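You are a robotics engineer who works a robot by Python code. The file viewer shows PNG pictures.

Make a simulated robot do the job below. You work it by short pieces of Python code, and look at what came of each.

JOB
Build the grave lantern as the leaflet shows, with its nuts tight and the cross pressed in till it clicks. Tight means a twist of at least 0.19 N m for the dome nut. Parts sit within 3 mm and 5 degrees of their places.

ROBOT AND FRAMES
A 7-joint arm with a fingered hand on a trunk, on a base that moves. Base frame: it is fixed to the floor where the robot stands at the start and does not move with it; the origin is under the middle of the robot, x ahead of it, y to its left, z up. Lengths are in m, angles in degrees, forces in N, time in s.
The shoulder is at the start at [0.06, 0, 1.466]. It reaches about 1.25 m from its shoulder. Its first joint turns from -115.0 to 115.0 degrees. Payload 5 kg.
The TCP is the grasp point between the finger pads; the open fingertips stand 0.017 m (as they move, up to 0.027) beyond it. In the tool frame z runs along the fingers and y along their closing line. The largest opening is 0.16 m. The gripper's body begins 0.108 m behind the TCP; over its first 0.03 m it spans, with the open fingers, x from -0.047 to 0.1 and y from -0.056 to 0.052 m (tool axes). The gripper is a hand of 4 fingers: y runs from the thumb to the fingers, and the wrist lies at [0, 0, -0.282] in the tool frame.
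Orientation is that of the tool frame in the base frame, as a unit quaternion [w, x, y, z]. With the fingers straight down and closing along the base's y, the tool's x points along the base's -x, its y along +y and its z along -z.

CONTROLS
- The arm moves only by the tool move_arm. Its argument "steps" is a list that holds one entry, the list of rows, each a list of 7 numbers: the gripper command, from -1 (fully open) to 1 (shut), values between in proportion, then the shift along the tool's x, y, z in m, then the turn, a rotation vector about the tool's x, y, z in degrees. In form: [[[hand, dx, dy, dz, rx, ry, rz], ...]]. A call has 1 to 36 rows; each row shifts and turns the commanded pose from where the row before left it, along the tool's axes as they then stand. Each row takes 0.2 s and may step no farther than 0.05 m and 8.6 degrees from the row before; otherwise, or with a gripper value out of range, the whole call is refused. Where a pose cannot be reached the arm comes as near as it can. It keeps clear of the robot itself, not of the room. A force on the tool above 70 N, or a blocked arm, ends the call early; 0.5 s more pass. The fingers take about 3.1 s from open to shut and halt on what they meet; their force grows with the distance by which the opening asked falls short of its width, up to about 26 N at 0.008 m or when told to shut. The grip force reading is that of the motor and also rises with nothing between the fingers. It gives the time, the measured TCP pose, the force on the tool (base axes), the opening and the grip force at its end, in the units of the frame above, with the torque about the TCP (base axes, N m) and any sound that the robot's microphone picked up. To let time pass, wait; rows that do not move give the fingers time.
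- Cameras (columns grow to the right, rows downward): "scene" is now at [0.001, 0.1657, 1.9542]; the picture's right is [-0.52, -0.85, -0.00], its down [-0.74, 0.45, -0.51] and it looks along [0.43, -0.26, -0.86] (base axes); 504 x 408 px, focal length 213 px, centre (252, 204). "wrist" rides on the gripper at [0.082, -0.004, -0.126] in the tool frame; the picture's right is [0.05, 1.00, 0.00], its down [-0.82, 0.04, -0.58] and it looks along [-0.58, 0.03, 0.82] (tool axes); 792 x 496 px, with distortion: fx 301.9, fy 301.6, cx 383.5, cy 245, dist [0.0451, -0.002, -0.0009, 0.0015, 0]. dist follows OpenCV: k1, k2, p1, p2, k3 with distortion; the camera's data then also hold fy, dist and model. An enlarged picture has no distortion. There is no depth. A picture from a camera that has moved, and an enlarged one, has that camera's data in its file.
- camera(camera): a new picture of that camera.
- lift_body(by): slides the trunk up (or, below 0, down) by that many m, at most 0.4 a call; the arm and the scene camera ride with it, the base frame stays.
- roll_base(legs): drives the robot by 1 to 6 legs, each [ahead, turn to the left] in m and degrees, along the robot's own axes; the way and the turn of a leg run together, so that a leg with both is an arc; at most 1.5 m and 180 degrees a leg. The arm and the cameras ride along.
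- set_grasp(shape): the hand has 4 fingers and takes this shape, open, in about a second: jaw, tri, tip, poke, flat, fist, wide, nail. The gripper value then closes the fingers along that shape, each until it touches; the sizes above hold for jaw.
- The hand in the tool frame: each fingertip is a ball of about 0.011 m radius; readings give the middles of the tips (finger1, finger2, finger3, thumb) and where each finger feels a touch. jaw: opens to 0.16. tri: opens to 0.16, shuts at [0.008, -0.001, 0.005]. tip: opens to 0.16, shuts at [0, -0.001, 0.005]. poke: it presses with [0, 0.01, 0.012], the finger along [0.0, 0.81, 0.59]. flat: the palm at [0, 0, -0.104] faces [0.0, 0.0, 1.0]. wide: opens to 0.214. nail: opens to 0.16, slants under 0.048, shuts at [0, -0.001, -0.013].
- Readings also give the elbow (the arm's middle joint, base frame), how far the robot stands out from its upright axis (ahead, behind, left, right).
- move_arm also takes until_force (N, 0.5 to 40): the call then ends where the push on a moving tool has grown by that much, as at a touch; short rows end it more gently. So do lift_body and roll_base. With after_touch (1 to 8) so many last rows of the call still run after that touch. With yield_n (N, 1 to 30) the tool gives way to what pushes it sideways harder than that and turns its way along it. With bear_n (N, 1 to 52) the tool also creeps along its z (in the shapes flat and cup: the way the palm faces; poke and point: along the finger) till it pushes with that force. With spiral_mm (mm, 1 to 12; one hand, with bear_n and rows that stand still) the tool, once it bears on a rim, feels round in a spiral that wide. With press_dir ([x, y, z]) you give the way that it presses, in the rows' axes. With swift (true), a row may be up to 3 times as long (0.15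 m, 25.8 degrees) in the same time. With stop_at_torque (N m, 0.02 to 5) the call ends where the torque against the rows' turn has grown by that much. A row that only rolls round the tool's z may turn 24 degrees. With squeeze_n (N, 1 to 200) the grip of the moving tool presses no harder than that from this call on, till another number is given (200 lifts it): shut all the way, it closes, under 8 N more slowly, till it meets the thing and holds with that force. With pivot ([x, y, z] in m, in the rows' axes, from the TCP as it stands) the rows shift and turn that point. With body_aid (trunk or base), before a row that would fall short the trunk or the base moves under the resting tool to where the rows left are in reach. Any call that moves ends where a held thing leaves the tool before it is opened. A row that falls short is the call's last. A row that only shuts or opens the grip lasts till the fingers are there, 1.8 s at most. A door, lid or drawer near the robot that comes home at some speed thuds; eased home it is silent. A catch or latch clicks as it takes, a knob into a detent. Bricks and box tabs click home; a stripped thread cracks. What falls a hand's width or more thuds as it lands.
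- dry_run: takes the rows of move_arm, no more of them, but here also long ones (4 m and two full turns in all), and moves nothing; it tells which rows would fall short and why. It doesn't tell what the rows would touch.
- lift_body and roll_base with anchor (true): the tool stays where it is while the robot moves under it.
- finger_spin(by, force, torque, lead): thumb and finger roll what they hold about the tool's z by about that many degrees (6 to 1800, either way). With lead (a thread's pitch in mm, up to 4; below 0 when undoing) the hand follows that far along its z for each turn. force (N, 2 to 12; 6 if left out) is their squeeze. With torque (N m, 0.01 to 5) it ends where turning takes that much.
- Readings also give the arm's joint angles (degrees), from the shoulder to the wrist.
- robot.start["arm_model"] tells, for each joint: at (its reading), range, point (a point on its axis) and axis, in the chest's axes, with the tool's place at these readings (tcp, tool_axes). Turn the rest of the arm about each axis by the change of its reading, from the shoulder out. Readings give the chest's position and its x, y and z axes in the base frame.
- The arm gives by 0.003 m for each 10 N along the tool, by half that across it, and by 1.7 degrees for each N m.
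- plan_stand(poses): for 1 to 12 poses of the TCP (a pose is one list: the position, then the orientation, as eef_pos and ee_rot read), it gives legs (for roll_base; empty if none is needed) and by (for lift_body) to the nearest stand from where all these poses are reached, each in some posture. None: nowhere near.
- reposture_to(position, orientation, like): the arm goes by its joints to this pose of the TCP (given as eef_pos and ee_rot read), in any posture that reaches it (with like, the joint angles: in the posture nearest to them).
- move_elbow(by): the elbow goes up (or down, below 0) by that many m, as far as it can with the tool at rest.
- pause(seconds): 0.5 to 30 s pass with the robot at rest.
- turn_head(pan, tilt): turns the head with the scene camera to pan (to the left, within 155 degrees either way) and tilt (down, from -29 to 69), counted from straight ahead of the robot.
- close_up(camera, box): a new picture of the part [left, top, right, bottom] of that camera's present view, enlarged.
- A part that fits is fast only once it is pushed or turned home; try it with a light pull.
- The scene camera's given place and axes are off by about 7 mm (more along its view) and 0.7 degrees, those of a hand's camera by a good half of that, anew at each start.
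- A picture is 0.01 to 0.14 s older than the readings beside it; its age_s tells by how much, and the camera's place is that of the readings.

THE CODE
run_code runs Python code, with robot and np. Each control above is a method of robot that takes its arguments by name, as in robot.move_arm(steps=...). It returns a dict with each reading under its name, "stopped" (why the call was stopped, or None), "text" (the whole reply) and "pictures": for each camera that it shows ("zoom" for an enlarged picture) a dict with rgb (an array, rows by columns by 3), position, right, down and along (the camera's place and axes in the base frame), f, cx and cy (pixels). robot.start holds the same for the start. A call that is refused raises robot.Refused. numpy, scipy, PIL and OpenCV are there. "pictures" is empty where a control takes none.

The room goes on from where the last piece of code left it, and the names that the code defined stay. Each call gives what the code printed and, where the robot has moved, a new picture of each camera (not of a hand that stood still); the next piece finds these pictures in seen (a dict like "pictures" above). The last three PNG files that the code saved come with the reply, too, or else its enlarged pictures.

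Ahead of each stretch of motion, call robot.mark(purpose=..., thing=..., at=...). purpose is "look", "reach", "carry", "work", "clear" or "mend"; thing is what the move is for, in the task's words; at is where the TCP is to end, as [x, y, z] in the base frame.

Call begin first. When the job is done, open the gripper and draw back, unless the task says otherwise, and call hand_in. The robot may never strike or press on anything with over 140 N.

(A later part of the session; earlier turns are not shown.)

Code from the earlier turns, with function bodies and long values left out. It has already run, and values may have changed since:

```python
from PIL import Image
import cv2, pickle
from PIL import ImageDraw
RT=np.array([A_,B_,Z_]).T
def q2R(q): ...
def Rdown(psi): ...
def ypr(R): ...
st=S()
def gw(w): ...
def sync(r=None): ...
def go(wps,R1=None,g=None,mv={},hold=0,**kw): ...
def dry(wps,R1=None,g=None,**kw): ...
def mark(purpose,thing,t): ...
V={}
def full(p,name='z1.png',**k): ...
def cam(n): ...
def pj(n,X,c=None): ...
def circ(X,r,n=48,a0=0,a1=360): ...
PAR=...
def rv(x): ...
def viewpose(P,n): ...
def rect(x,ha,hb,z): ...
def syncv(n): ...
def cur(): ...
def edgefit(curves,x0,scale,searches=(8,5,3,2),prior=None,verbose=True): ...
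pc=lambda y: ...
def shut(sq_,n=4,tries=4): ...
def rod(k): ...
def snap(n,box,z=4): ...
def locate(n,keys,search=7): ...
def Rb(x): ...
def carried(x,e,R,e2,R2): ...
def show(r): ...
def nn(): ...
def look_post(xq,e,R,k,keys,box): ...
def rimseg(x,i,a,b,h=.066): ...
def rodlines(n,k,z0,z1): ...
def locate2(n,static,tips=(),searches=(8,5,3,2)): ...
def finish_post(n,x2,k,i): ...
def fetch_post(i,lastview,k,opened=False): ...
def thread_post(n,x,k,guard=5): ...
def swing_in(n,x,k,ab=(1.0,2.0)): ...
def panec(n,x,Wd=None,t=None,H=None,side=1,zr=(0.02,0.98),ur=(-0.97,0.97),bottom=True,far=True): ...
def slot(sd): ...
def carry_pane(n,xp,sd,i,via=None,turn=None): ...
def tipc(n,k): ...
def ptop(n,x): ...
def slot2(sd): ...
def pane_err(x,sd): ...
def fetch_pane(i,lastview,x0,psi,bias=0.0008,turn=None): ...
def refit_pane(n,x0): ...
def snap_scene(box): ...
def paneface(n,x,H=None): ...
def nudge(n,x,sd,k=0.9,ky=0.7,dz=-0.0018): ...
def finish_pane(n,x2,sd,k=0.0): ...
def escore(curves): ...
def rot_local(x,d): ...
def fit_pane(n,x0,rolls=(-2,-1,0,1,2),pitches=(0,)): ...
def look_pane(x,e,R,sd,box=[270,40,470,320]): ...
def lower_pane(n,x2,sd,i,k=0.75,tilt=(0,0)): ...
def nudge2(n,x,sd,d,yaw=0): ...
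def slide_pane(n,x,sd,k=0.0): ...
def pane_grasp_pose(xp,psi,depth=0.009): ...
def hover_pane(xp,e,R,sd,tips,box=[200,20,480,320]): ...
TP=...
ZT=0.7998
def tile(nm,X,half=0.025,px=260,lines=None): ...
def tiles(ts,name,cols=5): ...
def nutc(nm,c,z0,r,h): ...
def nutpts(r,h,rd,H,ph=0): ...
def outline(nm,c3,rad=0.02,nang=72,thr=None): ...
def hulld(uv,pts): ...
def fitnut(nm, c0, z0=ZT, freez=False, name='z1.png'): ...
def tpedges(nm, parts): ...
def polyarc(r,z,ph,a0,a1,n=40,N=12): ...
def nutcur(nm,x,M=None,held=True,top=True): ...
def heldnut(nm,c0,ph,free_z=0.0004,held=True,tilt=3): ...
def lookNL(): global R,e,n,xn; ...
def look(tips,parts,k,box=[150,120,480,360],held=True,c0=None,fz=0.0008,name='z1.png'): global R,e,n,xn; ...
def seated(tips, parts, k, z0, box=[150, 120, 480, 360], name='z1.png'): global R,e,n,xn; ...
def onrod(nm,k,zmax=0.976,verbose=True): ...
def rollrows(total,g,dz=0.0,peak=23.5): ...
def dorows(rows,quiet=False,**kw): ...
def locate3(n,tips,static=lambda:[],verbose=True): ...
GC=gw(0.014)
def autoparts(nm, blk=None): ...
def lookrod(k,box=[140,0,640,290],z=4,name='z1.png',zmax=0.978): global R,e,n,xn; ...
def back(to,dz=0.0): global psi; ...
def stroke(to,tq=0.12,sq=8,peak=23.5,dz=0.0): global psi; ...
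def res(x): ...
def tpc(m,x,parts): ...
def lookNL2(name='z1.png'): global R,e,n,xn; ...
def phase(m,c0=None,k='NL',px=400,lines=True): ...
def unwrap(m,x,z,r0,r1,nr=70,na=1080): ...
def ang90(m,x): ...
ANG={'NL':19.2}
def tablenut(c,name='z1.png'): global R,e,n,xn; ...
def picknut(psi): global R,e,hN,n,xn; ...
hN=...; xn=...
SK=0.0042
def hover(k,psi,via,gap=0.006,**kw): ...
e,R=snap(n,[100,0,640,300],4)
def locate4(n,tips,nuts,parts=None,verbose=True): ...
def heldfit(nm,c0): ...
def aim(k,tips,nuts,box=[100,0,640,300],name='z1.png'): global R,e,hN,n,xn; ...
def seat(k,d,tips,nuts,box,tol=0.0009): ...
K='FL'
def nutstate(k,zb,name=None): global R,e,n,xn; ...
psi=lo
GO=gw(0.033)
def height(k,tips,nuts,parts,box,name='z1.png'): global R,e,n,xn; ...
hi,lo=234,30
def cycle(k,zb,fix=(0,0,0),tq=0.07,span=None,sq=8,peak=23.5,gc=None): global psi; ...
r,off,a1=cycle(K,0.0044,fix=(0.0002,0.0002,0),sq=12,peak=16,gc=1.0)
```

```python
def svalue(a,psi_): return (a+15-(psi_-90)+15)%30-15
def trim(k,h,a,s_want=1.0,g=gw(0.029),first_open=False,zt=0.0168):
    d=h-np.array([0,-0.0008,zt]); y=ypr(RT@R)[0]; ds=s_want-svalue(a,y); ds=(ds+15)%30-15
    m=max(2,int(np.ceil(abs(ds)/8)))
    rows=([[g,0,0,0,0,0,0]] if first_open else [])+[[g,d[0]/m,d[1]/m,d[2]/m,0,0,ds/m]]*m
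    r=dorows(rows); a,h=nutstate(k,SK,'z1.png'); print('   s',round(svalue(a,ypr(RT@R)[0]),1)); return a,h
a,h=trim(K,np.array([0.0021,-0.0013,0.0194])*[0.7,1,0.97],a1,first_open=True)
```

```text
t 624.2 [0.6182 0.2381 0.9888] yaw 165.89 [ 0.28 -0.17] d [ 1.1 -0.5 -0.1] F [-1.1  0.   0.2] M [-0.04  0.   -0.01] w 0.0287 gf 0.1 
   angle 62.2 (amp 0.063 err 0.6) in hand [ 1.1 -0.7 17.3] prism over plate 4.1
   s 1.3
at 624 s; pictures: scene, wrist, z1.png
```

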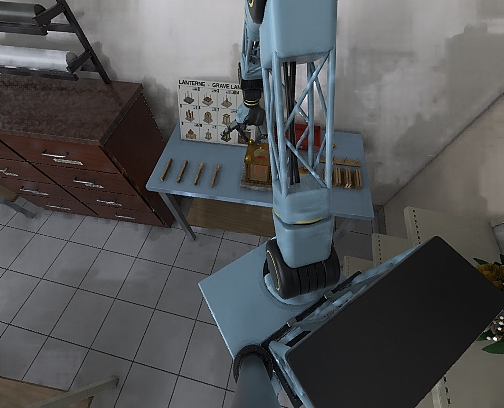

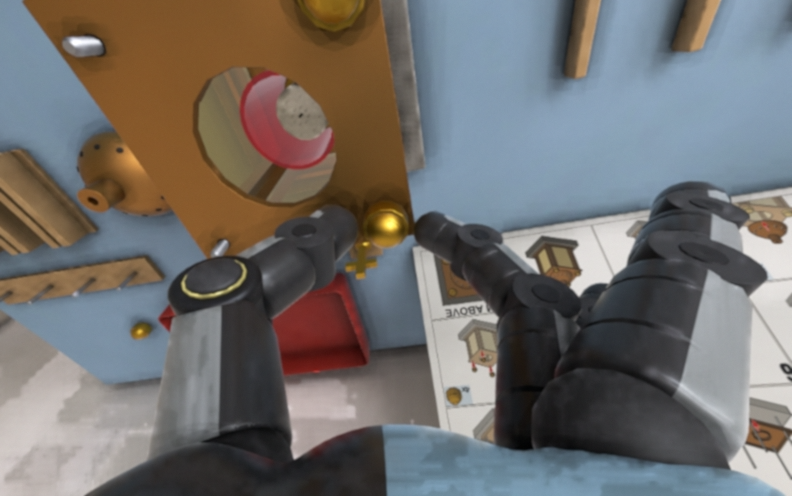

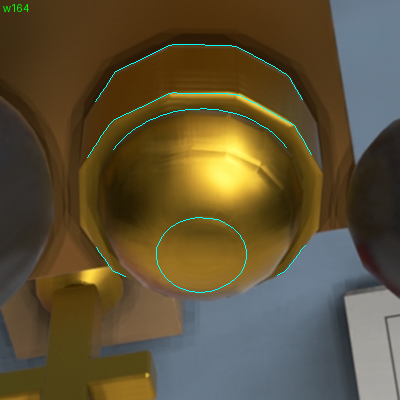

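```python
r=dorows([[gw(0.029),0.0008,0,0.0005,0,0,0]],quiet=True); a,h=nutstate(K,SK)
def twist(k,deg=7.0):
    r=dorows([[1,0,0,0,0,0,0]],squeeze_n=200)
    if r['gripper_force']<22: r=dorows([[1,0,0,0,0,0,0]]*2)
    a,h=nutstate(k,SK); print('   s',round(svalue(a,ypr(RT@R)[0]),1))
    r=dorows([[1,0,0,0,0,0,deg/2]]*2,stop_at_torque=0.3); print(r['moment'],r['fingertips'][1],r['fingertips'][3])
    a,h=nutstate(k,SK,'z1.png'); print('   s',round(svalue(a,ypr(RT@R)[0]),1)); return r,a,h
if abs(h[0])<0.0009: r,a,h=twist(K,7)
```

```text
angle 62.5 (amp 0.067 err 0.3) in hand [-0.  -1.2 16.8] prism over plate 3.7
t 626.1 [0.6162 0.2388 0.9877] yaw 165.99 [ 0.19 -0.31] d [-0.1 -0.  -0.7] F [-0.5 -0.4  1.1] M [-0.01  0.01  0.08] w 0.0137 gf 26.3 
   angle 59.6 (amp 0.189 err 2.2) in hand [-0.5 -1.4 16.7] prism over plate 3.5
   s -1.4
t 626.9 [0.6162 0.2388 0.9882] yaw 159.73 [ 0.08 -0.45] d [-0.1 -0.  -0.2] F [0.7 0.4 0.7] M [-0.06  0.05  0.26] w 0.0138 gf 25.9 
[-0.01, 0.08, 0.26] [0.0003, 0.0155, 0.0056] [0.0004, -0.0183, 0.0035]
   angle 58.5 (amp 0.058 err 0.9) in hand [-0.4 -1.1 17. ] prism over plate 3.5
   s 3.8
at 627 s; pictures: scene, wrist, z1.png
```

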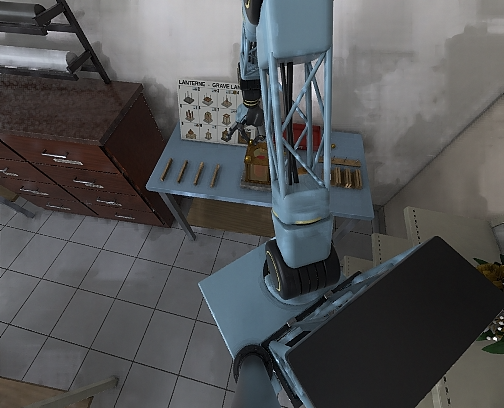

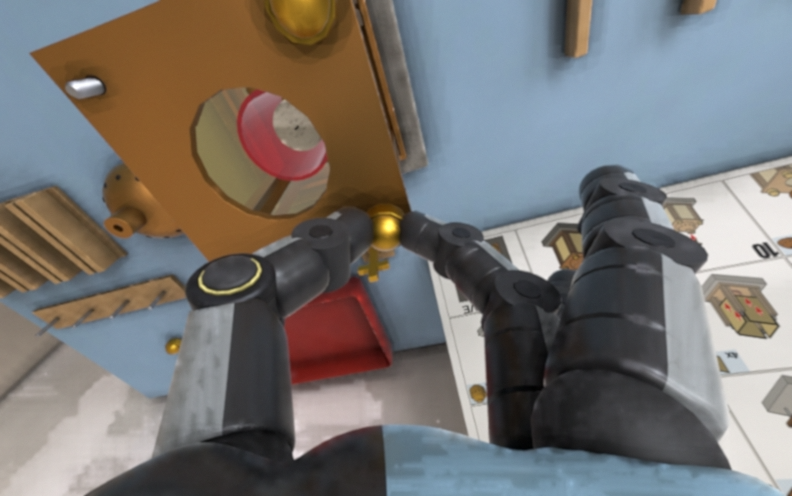

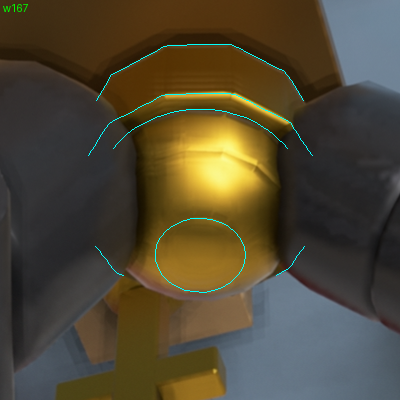

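```python
r=robot.pause(seconds=0.5); st.last=r; print(r['moment'],r['mean force']); a,h=nutstate(K,SK)
if r['moment'][2]>0.21:
    mark('clear','dome nut',cur()+[0,0,0.03])
    r=dorows([[gw(0.036),0,0,0,0,0,0]]); a,h=nutstate(K,SK,'z1.png'); ANG['FL']=a
    n=nn(); e,R=snap(n,[20,0,480,290],4); RODS_ON=['NL','FL']
    full(V[n],'z2.png',lines=[pj(n,rect(TP,.066,.066,TP[2]))]+[pj(n,circ(rod(k),.002)) for k in ('NR',)])
```

```text
[0.01, 0.12, 0.25] [0.36, 0.27, 1.29]
   angle 88.2 (amp 0.044 err 0.5) in hand [-0.4 -1.1 17. ] prism over plate 3.5
t 629.1 [0.6164 0.2386 0.9882] yaw 159.06 [ 0.19 -0.43] d [ 0.2 -0.2 -0.2] F [0.3 0.5 0. ] M [ 0.03 -0.02  0.  ] w 0.0364 gf 0.1 
   angle 59.1 (amp 0.066 err 0.4) in hand [-0.2 -1.1 16.9] prism over plate 4.3
z2.png origin (0, 0) scale 0.6138
at 629 s; pictures: scene, wrist, z1.png, z2.png
```

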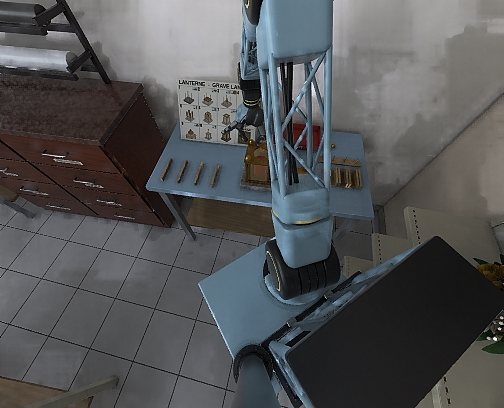

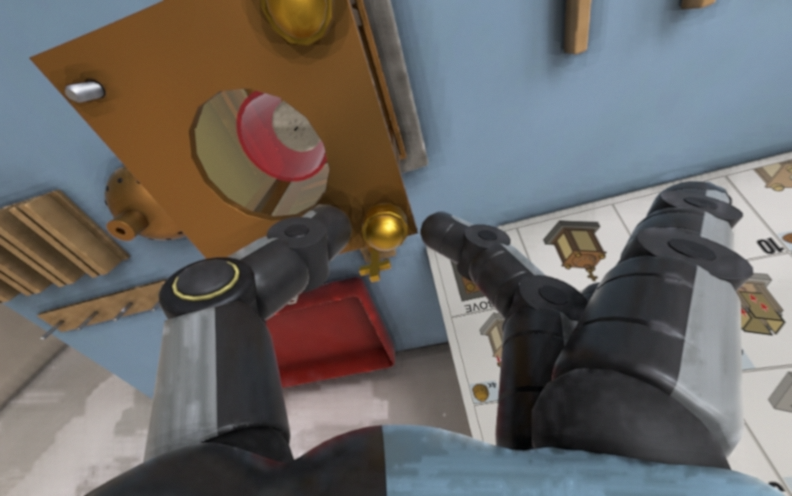

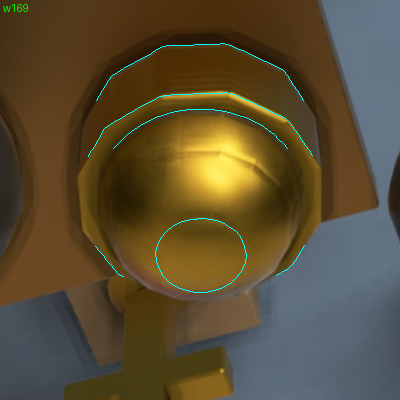

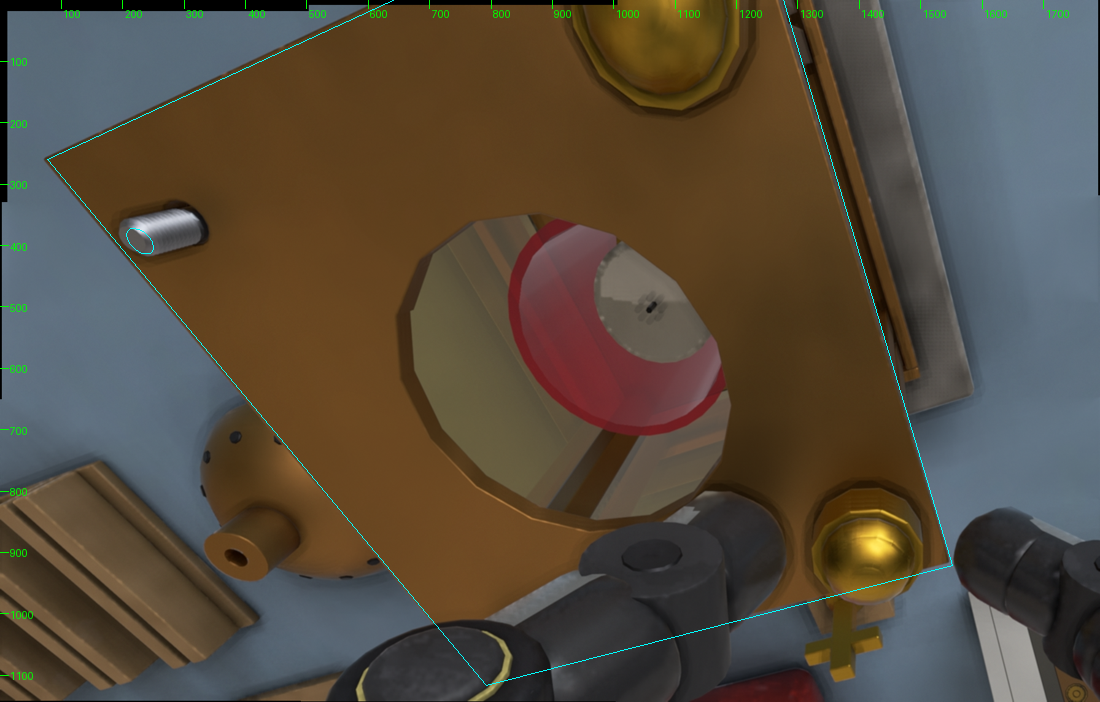

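```python
def ortho(m,z,a0,a1,b0,b1,s=3000):
    A,B=np.meshgrid(np.arange(a1,a0,-1/s),np.arange(b1,b0,-1/s),indexing='ij'); P=np.stack([A.ravel(),B.ravel(),np.full(A.size,z)],1)
    uv=pj(m,P); im=cv2.remap(np.asarray(V[m]['rgb']).astype(np.uint8),uv[:,0].reshape(A.shape).astype(np.float32),uv[:,1].reshape(A.shape).astype(np.float32),cv2.INTER_LINEAR)
    im=Image.fromarray(im); d=ImageDraw.Draw(im)
    for a in np.arange(np.ceil(a0*50)/50,a1,0.02): y=(a1-a)*s; d.line([(0,y),(10,y)],fill=(0,255,0)); d.text((12,y-5),'%.2f'%a,fill=(0,255,0))
    for b in np.arange(np.ceil(b0*25)/25,b1,0.04): x=(b1-b)*s; d.line([(x,0),(x,10)],fill=(0,255,0)); d.text((x+2,10),'%.2f'%b,fill=(0,255,0))
    return im
n=nn(); snap(n,[0,150,400,420],3)
ortho(n,ZT,0.68,1.02,-0.36,0.0,2500).save('z1.png'); ortho('w8',ZT,0.68,1.02,-0.36,0.0,2500).save('z2.png'); ortho('w21',ZT+0.035,0.68,1.02,-0.36,0.0,2500).save('z3.png')
print(cam(n)[0],cam('w8')[0],cam('w21')[0])
```

```text
[0.5317 0.2654 1.1181] [ 0.9269 -0.2615  1.0585] [ 0.7246 -0.0324  1.1145]
at 629 s; pictures: z1.png, z2.png, z3.png
```

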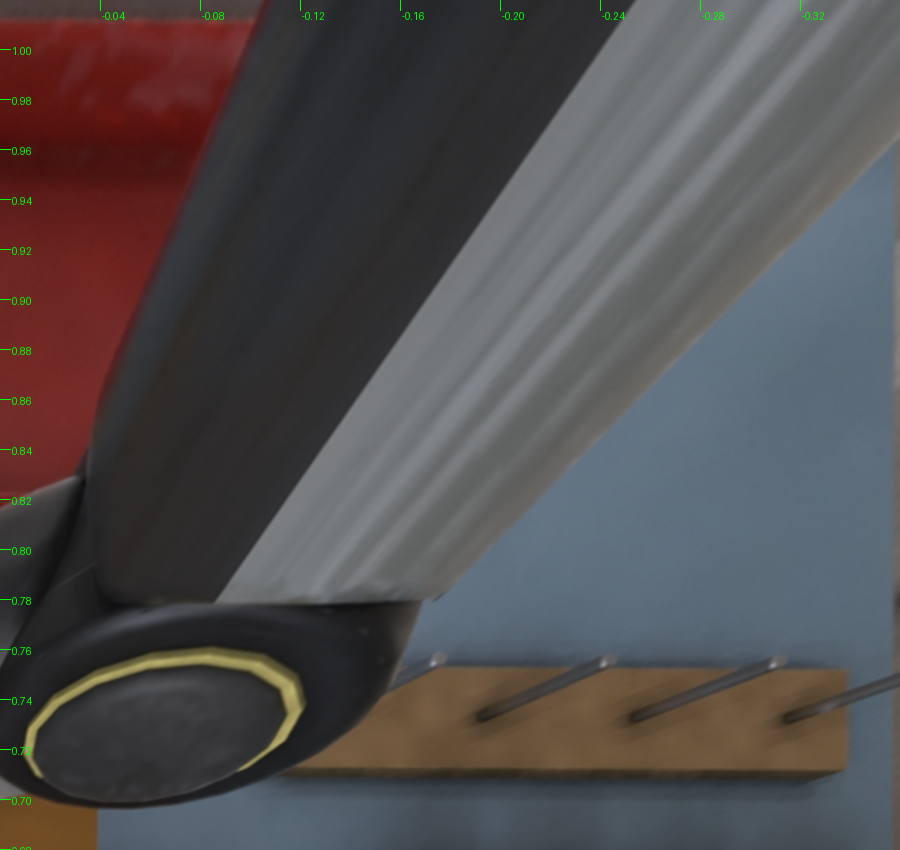

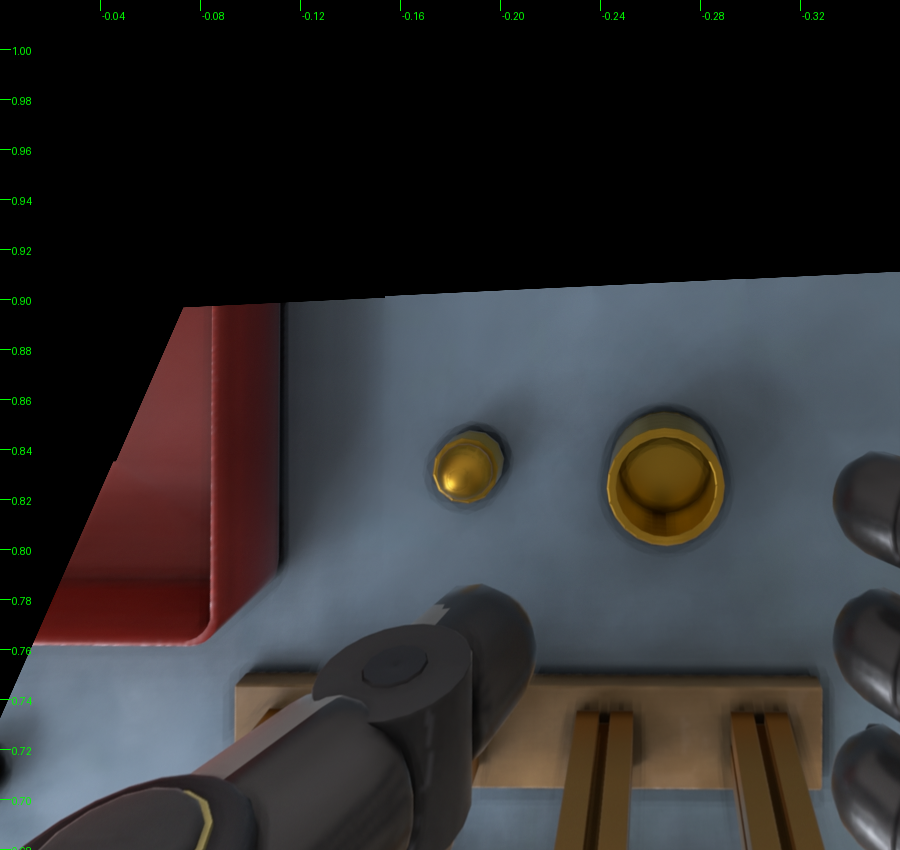

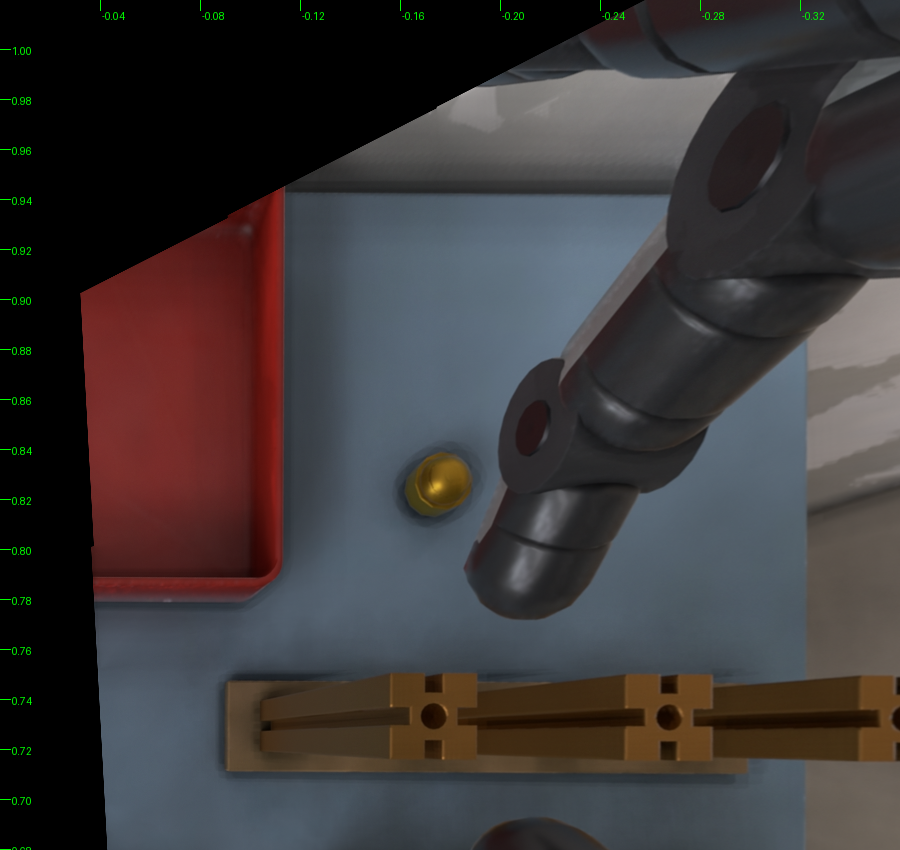

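```python
c=np.array([0.8362,-0.1893]); psi=35
mark('reach','dome nut',[c[0],c[1],0.818])
p0=cur()
wps=[p0+[0,0,0.05],[0.72,0.0,1.02],[c[0],c[1],0.94],[c[0],c[1],0.856]]
dry(wps,Rdown(psi),gw(0.038),blend=[0.03,0.08,0.05],rspan=(0.06,0.7),turn=-1)
r=go(wps,Rdown(psi),gw(0.038),blend=[0.03,0.08,0.05],rspan=(0.06,0.7),turn=-1)
tablenut(c)
```

```text
28 every row is in reach
fingertips at the last pose, as now bent (base frame): [[0.533, -0.813, 0.869], [0.512, -0.715, 0.848], [0.474, -0.804, 0.866], [0.518, -0.655, 0.851]]
t 635.3 [ 0.8376 -0.1888  0.8559] yaw 35.36 [0.02 0.16] d [ 1.4  0.5 -0.1] F [-0.1  0.6  0.1] M [-0.01  0.02 -0.01] w 0.0369 gf 0.1 
nut [ 0.8361 -0.1889] dz -0.0 phase 5.9 n 72 res 2.19
tcp [ 0.8376 -0.1892  0.8557] (np.float64(35.27), array([0.02, 0.18])) nut [ 0.8362 -0.1889  0.802   0.0121 -0.0236  6.0968] in hand [-1.1 -1.  53.8]
at 635 s; pictures: scene, wrist, z1.png
```

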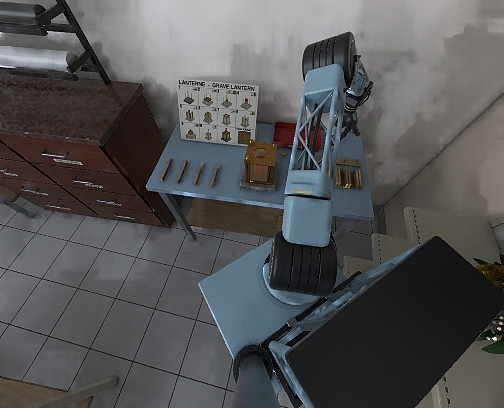

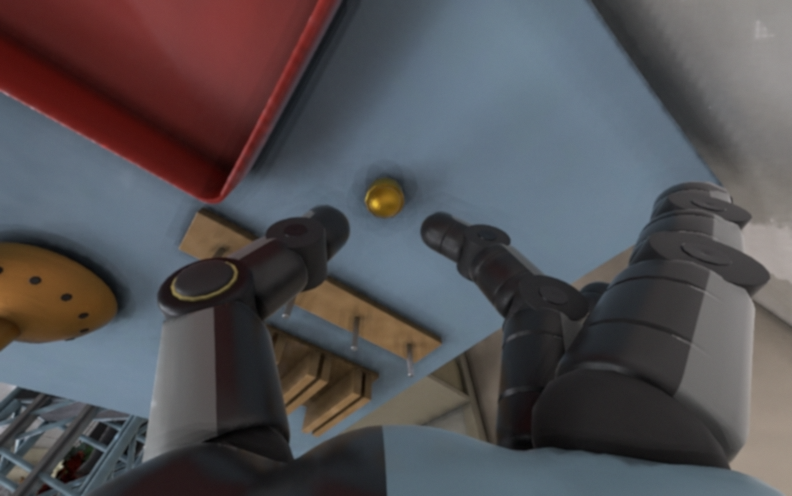

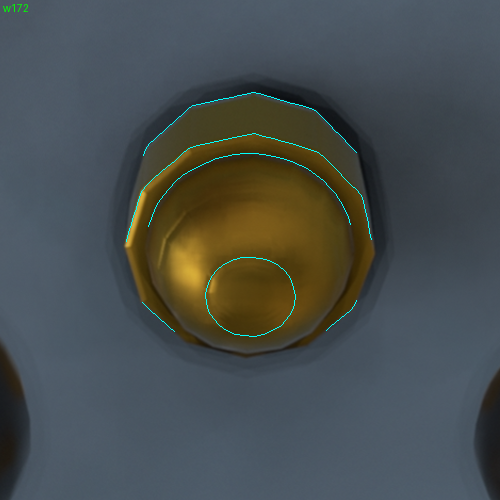

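```python
def picknut(psi):
    global n,e,R,xn,hN
    syncv(n); Rg=RT.T@Rdown(psi); tgt=xn[:3]-Rg@np.array([0,-0.0003,0.0168])
    r=go([tgt+[0,0,0.006]],Rdown(psi),v=0.015,nmin=3)
    r=go([tgt],Rdown(psi),v=0.003,ease=False,mv=dict(until_force=2))
    n=nn(); e,R=snap(n,[320,170,452,270],6)
    y=edgefit(lambda y: nutcur(n,y,held=False),xn,[.001]*3+[1]*3,searches=(10,6,3,2),prior=[.003,.003,.0004,.1,.1,10],verbose=False); h=R.T@(y[:3]-e); print('in hand',np.round(h*1000,1))
    if abs(h[0])<0.0018 and abs(h[1])<0.004 and h[2]<0.0183:
        r=shut(8,n=2)
        n=nn(); e,R=snap(n,[320,170,452,270],6); xn,t=phase(n,c0=e+R@[h[0],-0.001,h[2]]); t.save('z1.png'); hN=R.T@(xn[:3]-e); return True
    return False
ok=picknut(23); print(ok)
```

```text
t 636.5 [ 0.8365 -0.1884  0.8249] yaw 22.91 [-0.04 -0.16] d [0.2 0.8 0.1] F [-0.8 -0.6  0.5] M [-0.   -0.01 -0.01] w 0.0369 gf 0.0 
t 637.6 [ 0.8355 -0.1873  0.8189] yaw 22.91 [-0.14 -0.22] d [-0.8  1.9  0.1] F [ 0.8  0.6 -0.5] M [ 0.01  0.01 -0.01] w 0.0369 gf 0.1 
in hand [ 0.6  0.8 16.7]
t 639.2 [ 0.8356 -0.1872  0.8188] yaw 22.91 [-0.14 -0.22] d [-0.7  2.   0. ] F [-0.6 -0.2 -0.6] M [ 0.01 -0.02  0.02] w 0.02 gf 8.1 
[[0.0302, 0.1146, -0.0066], [0.0001, 0.0195, 0.0055], [-0.03, 0.1108, -0.0027], [-0.0004, -0.0221, 0.0034]]
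w174 phase 8.6 in hand [ 0.5 -1.3 16.3] [(np.float32(12.7), 9), (np.float32(12.7), 9), (np.float32(12.7), 9), (np.float32(12.7), 9), (np.float32(12.7), 9), (np.float32(8.2), 26)]
True
at 639 s; pictures: scene, wrist, z1.png
```

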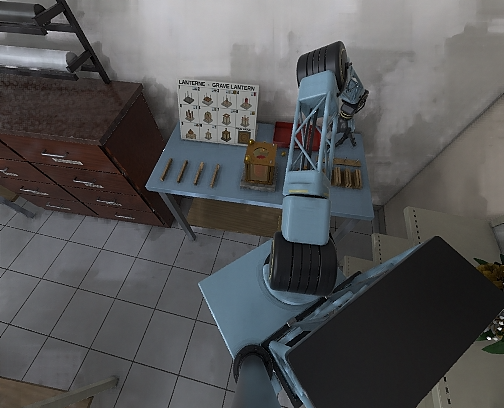

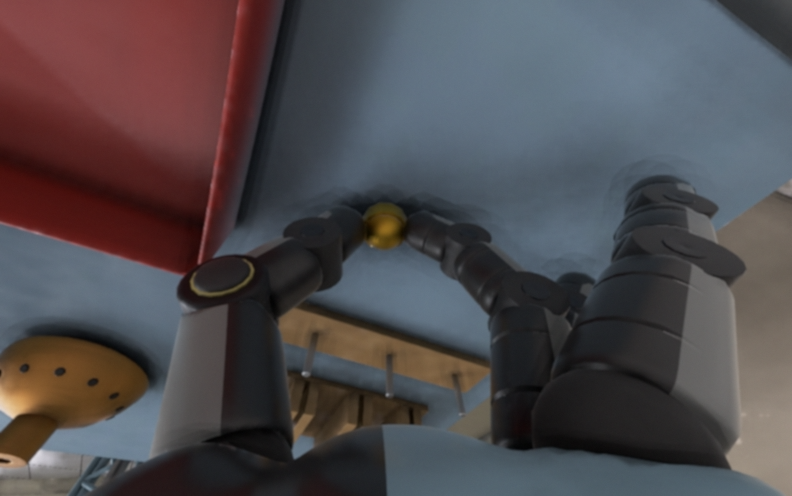

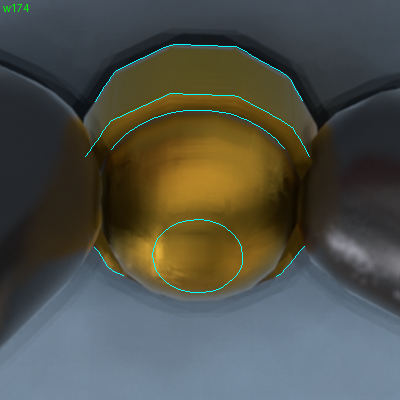

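```python
nG=n; nD1=nn(); snap(nD1,[0,310,200,490],4); full(V[nD1],'z2.png'); n=nG
p0=cur()
r=hover('FR',144,[np.r_[p0[:2],0.90],[0.71,-0.02,1.03]],blend=[0.04,0.08,0.02],rspan=(0.1,0.92),turn=1)
d=aim('FR',['NR'],['NL'],box=[150,0,700,290])
```

```text
z2.png origin (0, 0) scale 1.2857
t 645.4 [0.6173 0.1388 1.0047] yaw 143.96 [ 0.12 -0.11] d [-0.9 -0.3 -2.3] F [-1.1  0.  -1. ] M [ 0.03 -0.02  0.01] w 0.0199 gf 7.7 
plate [ 0.5677  0.1889 -0.4083] view [ 1.79  1.43  3.76 -0.    0.   -0.02]
w176 phase 10.9 in hand [ 0.5 -1.4 16.5] [(np.float32(9.9), 2), (np.float32(11.5), 11), (np.float32(11.5), 11), (np.float32(11.5), 11), (np.float32(11.4), 11), (np.float32(9.6), 23)]
tcp [0.6196 0.1401 1.0085] (np.float64(143.92), array([ 0.12, -0.08])) in hand [ 0.5 -1.4 16.5] tilt [ 0.4 -0.5] base to rod tip mm [-1.5 -0.9 -7.3]
z1.png origin (303, 0) scale 0.6011
at 645 s; pictures: scene, wrist, z2.png, z1.png
```

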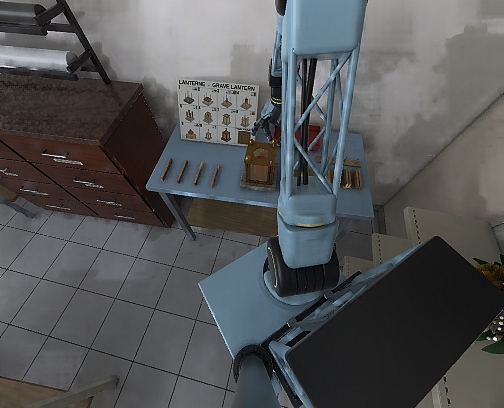

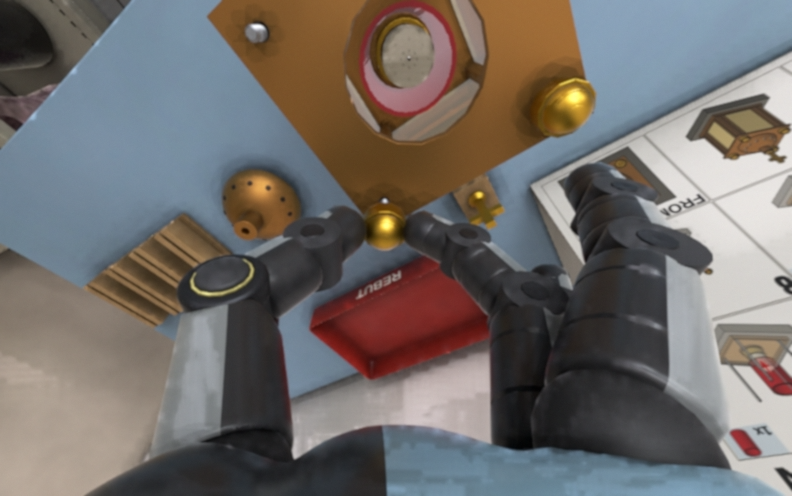

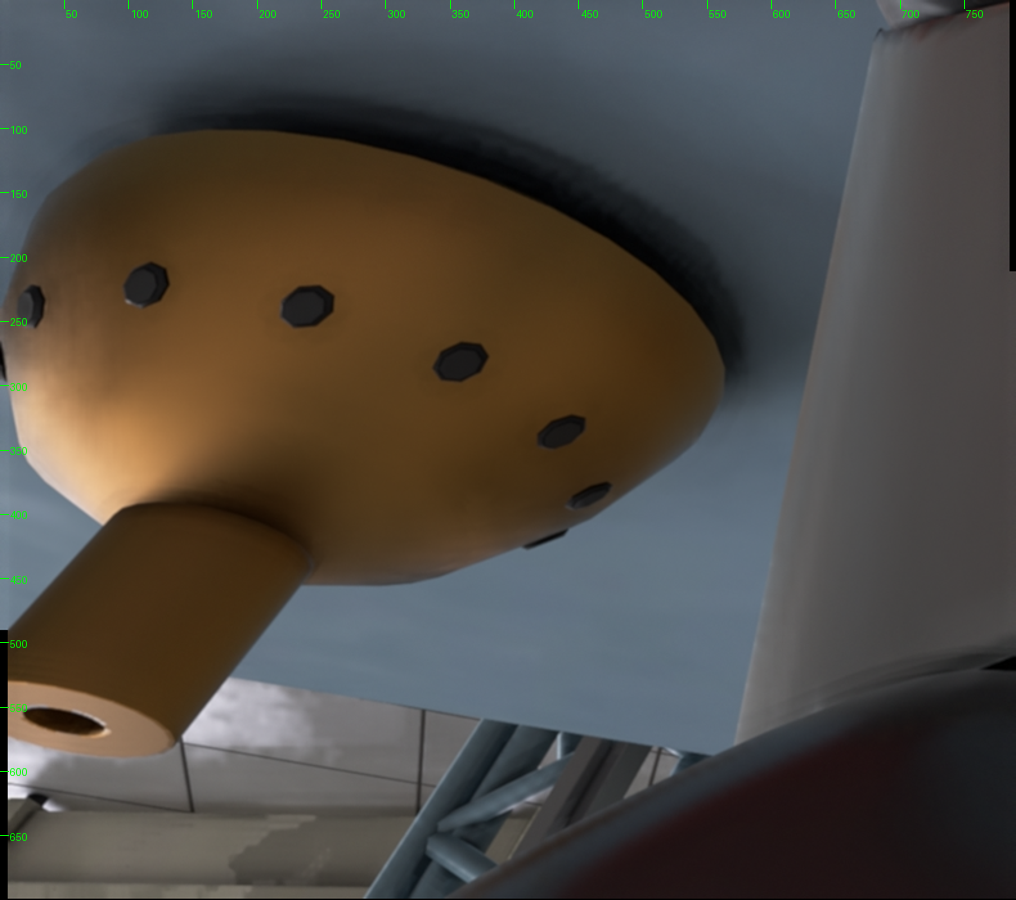

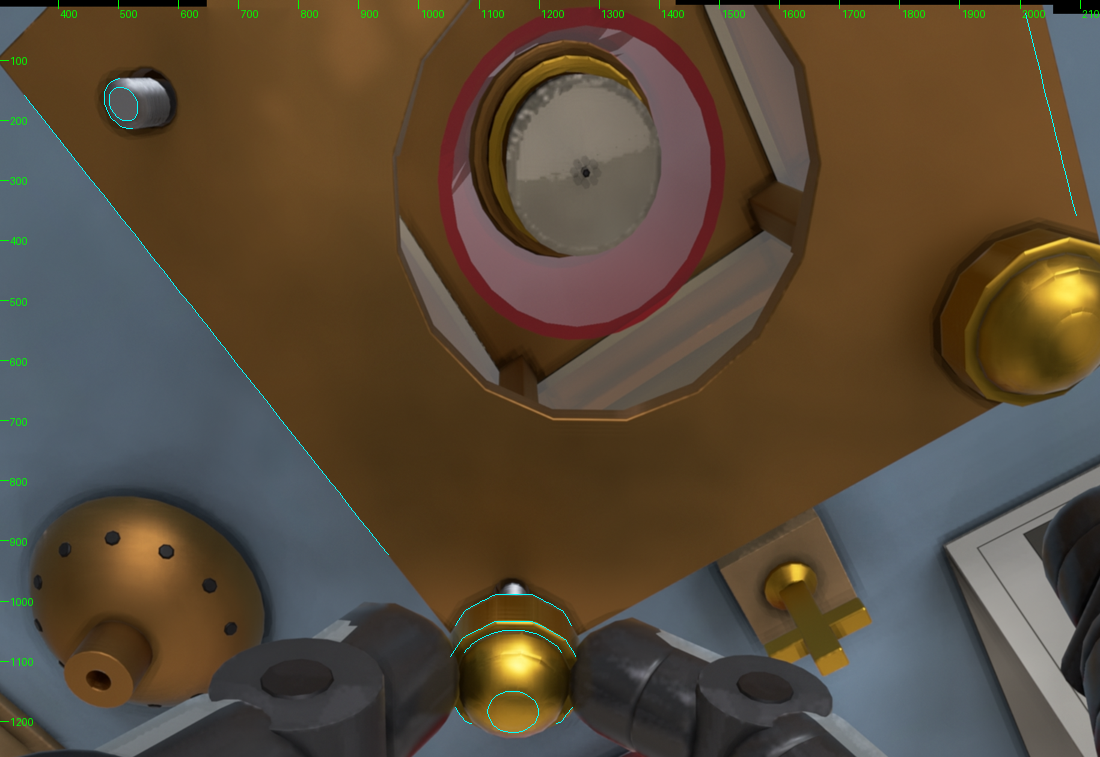

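```python
d=aim('FR',['NR'],['FL'],box=[170,0,640,290])
```

```text
plate [ 0.568   0.1886 -0.5863] view [ 2.08  0.18 -0.05  0.    0.33  0.08]
w177 phase 11.0 in hand [ 0.4 -1.4 16.6] [(np.float32(11.4), 11), (np.float32(11.4), 11), (np.float32(11.4), 11), (np.float32(11.3), 11), (np.float32(11.3), 11), (np.float32(9.6), 23)]
tcp [0.6199 0.1389 1.0047] (np.float64(144.02), array([-0.21, -0.07])) in hand [ 0.4 -1.4 16.6] tilt [ 0.4 -0.2] base to rod tip mm [-1.7  0.4 -3.5]
z1.png origin (201, 0) scale 0.5898
at 645 s; pictures: z1.png
```

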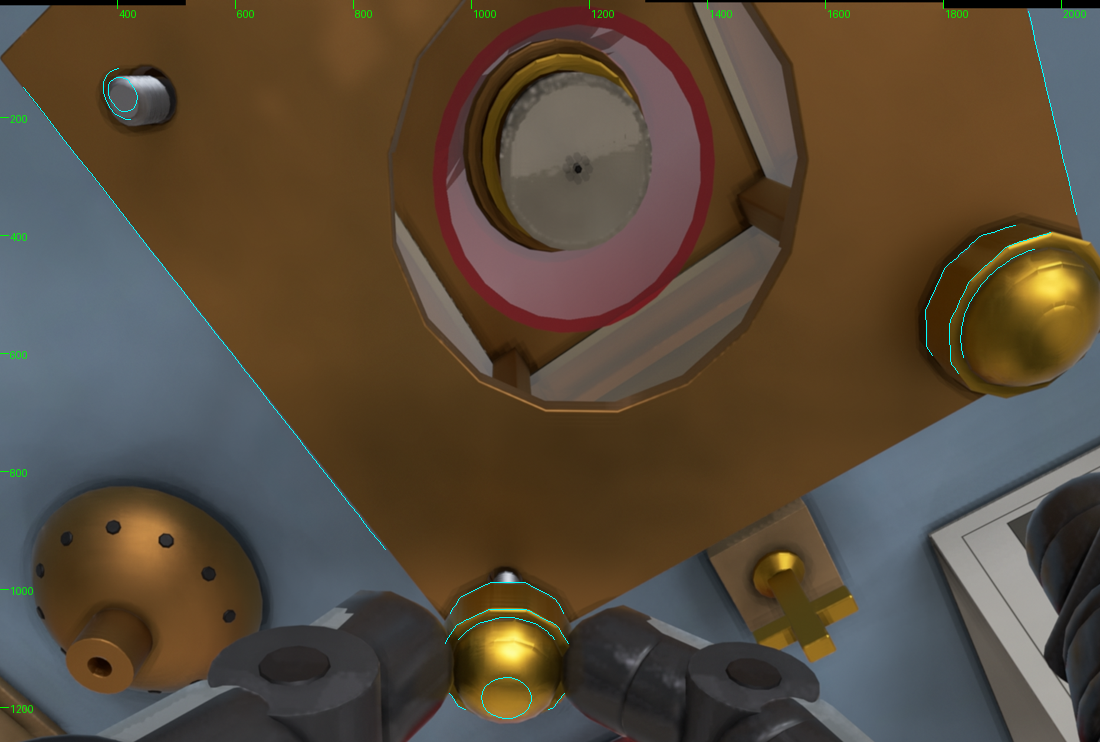

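```python
def locate4(n,tips,nuts,parts=None,verbose=True):
    S,_=autoparts(n) if parts is None else (tpedges(n,parts),0)
    loc=[(P-np.r_[TP[:2],0])@rv([0,0,TP[3]]) for _,P in S]
    def fixed(d):
        PAR['v_'+n]=np.array(d); V[n]['est']=viewpose(PAR,n)
        return sum([tipc(n,k) for k in tips],[])+sum([nutcur(n,np.r_[rod(k)[:2],TP[2]+SK,0,0,ANG[k]],top=False)[:3] for k in nuts],[])
    def plate(x): return [(n,P@rv([0,0,x[2]]).T+[x[0],x[1],0]) for P in loc]
    G=np.arange(-2.2,2.21,.4); p0=[TP[0],TP[1],TP[3]]
    sc=sorted([(escore(fixed([a,b,z,0,0,y])+plate(p0)),a,b,z,y) for a in G for b in G for z in (-.6,.01,.6) for y in (-.2,0.01)],reverse=True)[:5]
    f=lambda x: fixed(x[3:])+plate(x[:3]); res=[]
    for s_,a,b,z,y in sc:
        x=edgefit(f,np.r_[p0,a,b,z,0,0,y],[.001,.001]+[1]*7,searches=(4,3,2),prior=np.r_[.0003,.0003,.2,1.2,1.2,.9,.04,.04,.1],verbose=False)
        res.append((escore(f(x)),x))
    x=max(res,key=lambda t:t[0])[1]; C=f(x)
    if verbose: print('plate',np.round(x[:3],4),'view',np.round(x[3:],2))
    return V[n]['_tcp'],C
TP[[0,1,3]]=0.5672,0.1887,-0.56
d=aim('FR',['NR'],['FL'],box=[170,0,640,290])
```

```text
plate [ 0.5672  0.1887 -0.6466] view [ 1.18 -0.    0.63 -0.   -0.   -0.2 ]
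w178 phase 10.5 in hand [ 0.4 -1.4 16.6] [(np.float32(11.6), 11), (np.float32(11.6), 10), (np.float32(11.6), 11), (np.float32(11.5), 11), (np.float32(11.5), 11), (np.float32(9.7), 23)]
tcp [0.619  0.1387 1.0054] (np.float64(143.74), array([ 0.12, -0.08])) in hand [ 0.4 -1.4 16.6] tilt [ 0.4 -0.5] base to rod tip mm [-0.9  0.5 -4.2]
z1.png origin (199, 0) scale 0.5898
at 645 s; pictures: z1.png
```

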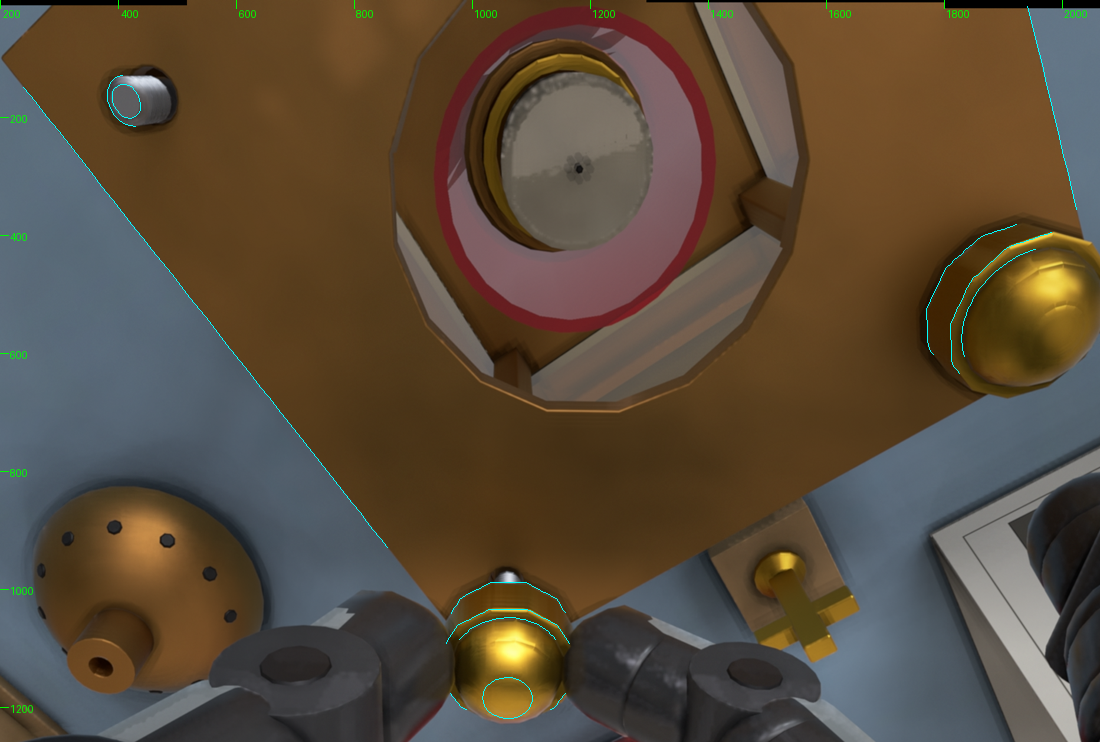

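```python
K='FR'; T=rod(K); hi,lo=144,-60; psi=144
def slideon(k,d,tips,nuts,box):
    syncv(n); p=cur()+[0.7*d[0],0.7*d[1],d[2]+0.001]
    r=go([p,p+[0,0,-0.011]],v=0.0018,ease=False,blend=0.0005,mv=dict(until_force=2.5))
    return aim(k,tips,nuts,box,name='z2.png')
d=slideon(K,d,['NR'],['FL'],[170,0,660,290])
def firststroke(k):
    global psi
    mark('work','dome nut',np.r_[rod(k)[:2],TP[2]+0.021])
    a0,h=nutstate(k,0.0087)
    rows=rollrows(hi-lo,1.0)
    if abs(h[0])>0.0008:
        for row in rows[:2]: row[1]=float(np.clip(h[0]*0.25,-.0005,.0005))
    r=dorows(rows,bear_n=3,stop_at_torque=0.1); sync(r); psi=lo
    a1,h=nutstate(k,0.0082,'z1.png'); net=(a0-a1-165)%90+165; print('net',net,'tcp over plate',(e[2]-TP[2])*1000); return r,a1,net
if d[2]>0.0065: r,a1,tot=firststroke(K)
```

```text
t 647.1 [0.6175 0.1393 0.9976] yaw 143.96 [ 0.12 -0.11] d [-0.9  0.2  6.4] F [-0.2  1.2  1.1] M [ 0.02  0.01 -0.02] w 0.0173 gf 5.2 STOP stopped in row 6: the force on the tool changed by as much as was aske
plate [ 0.5672  0.1887 -0.6193] view [ 0.58 -0.26  0.72  0.   -0.   -0.2 ]
w179 phase 12.6 in hand [-0.7 -0.9 16.4] [(np.float32(7.9), 29), (np.float32(9.9), 13), (np.float32(9.9), 13), (np.float32(9.8), 13), (np.float32(9.7), 14), (np.float32(8.8), 19)]
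tcp [0.6186 0.1384 0.9987] (np.float64(143.71), array([ 0.15, -0.13])) in hand [-0.7 -0.9 16.3] tilt [-1.5  0.5] base to rod tip mm [-1.6  1.4  2.3]
z2.png origin (171, 0) scale 0.5682
at 647 s; pictures: scene, wrist, z2.png
```

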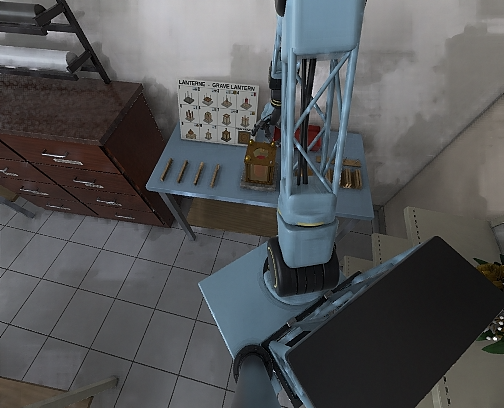

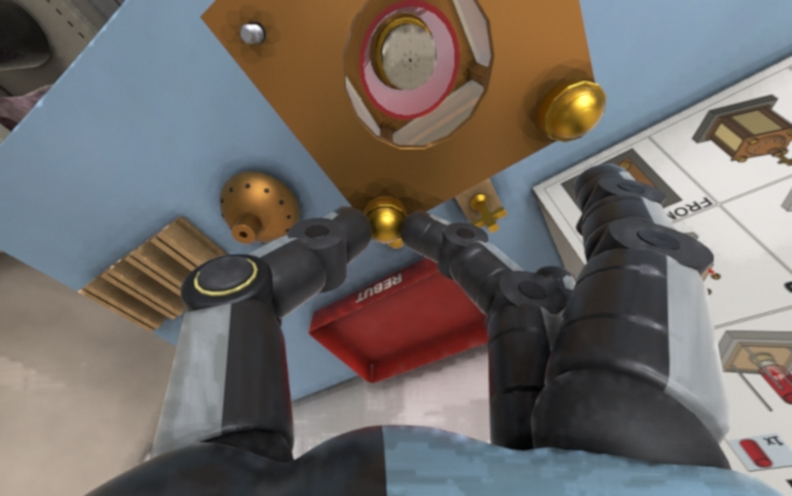

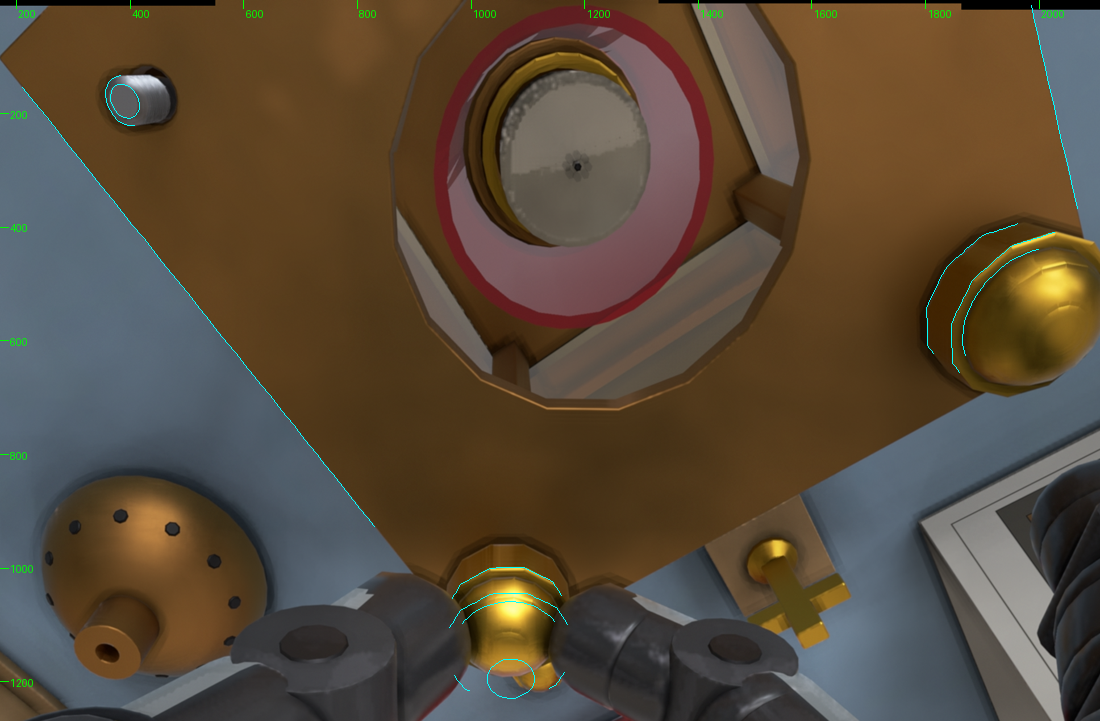

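```python
x,t=phase(n,c0=np.r_[T[:2],TP[2]+0.0087],px=500); t.save('z1.png')
y=edgefit(lambda x: nutcur(n,x),x,[.001]*3+[1]*3,searches=(3,2,2),prior=[.003,.003,.003,2,2,10],verbose=False); print((y[:3]-np.r_[T[:2],TP[2]])*1000,y[3:])
print(st.last['fingertips'],st.last.get('touch'),st.last['text'][:200])
```

```text
w179 phase 12.0 in hand [ 1.5 -1.  21.9] [(np.float32(12.5), 12), (np.float32(12.5), 12), (np.float32(12.5), 12), (np.float32(12.5), 12), (np.float32(12.5), 12), (np.float32(12.5), 12)]
[-0.2474  0.0573  9.0006] [-0.1536 -0.1818 11.9067]
[[0.03, 0.1002, 0.002], [0.0004, 0.0168, 0.0069], [-0.0297, 0.1007, 0.0018], [-0.0002, -0.0199, 0.0027]] [None, [0.0001, 0.0105, 0.0105], None, [0.0005, -0.011, 0.0066]] time_s: 647.1
eef_pos: [0.5605, -0.2941, 0.9976]
ee_rot: [0.001, 0.619, 0.786, -0.001]
contact_force: [0.6, 1.0, 1.1]
moment: [0.02, -0.01, -0.02]
width: 0.0173
gripper_force: 5.2
shape: tip
fingertip
at 647 s; pictures: z1.png
```

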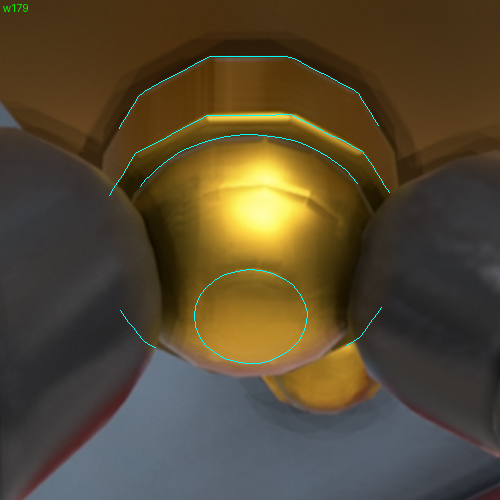

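```python
mark('work','dome nut',np.r_[T[:2],TP[2]+0.021])
r=dorows([[gw(0.031),0,0,0,0,0,0]]+[[gw(0.031),0.0005,0,0.0034,0,0,0]]*2+[[GC,0,0,0,0,0,0]],squeeze_n=8)
def firststroke(k):
    global psi
    a0,h=nutstate(k,0.0087)
    rows=rollrows(hi-lo,GC)
    r=dorows(rows,bear_n=2,stop_at_torque=0.1); sync(r); psi=lo
    a1,h=nutstate(k,0.0082,'z1.png'); net=(a0-a1-165)%90+165; print('net',net,'tcp over plate',(e[2]-TP[2])*1000); return r,a1,net
r,a1,tot=firststroke(K)
```

```text
t 650.1 [0.6169 0.1382 0.9921] yaw 143.96 [ 0.12 -0.11] d [ 0.3 -1.7  1.3] F [ 1.6 -0.3 -0.1] M [ 0.01 -0.01 -0.02] w 0.0206 gf 8.0 
   angle 72.2 (amp 0.070 err 1.0) in hand [ 0.8 -0.5 15. ] prism over plate 9.2
t 653.9 [0.6169 0.1378 0.9898] yaw -60.15 [0.36 0.05] d [ 0.2 -2.1 -1. ] F [ 0.3 -0.3  2.2] M [-0.02  0.02  0.01] w 0.0195 gf 8.0 
   angle 51.8 (amp 0.073 err 0.1) in hand [ 0.8 -0.7 14.4] prism over plate 7.7
net 200.4 tcp over plate 22.091442946589158
at 654 s; pictures: scene, wrist, z1.png
```

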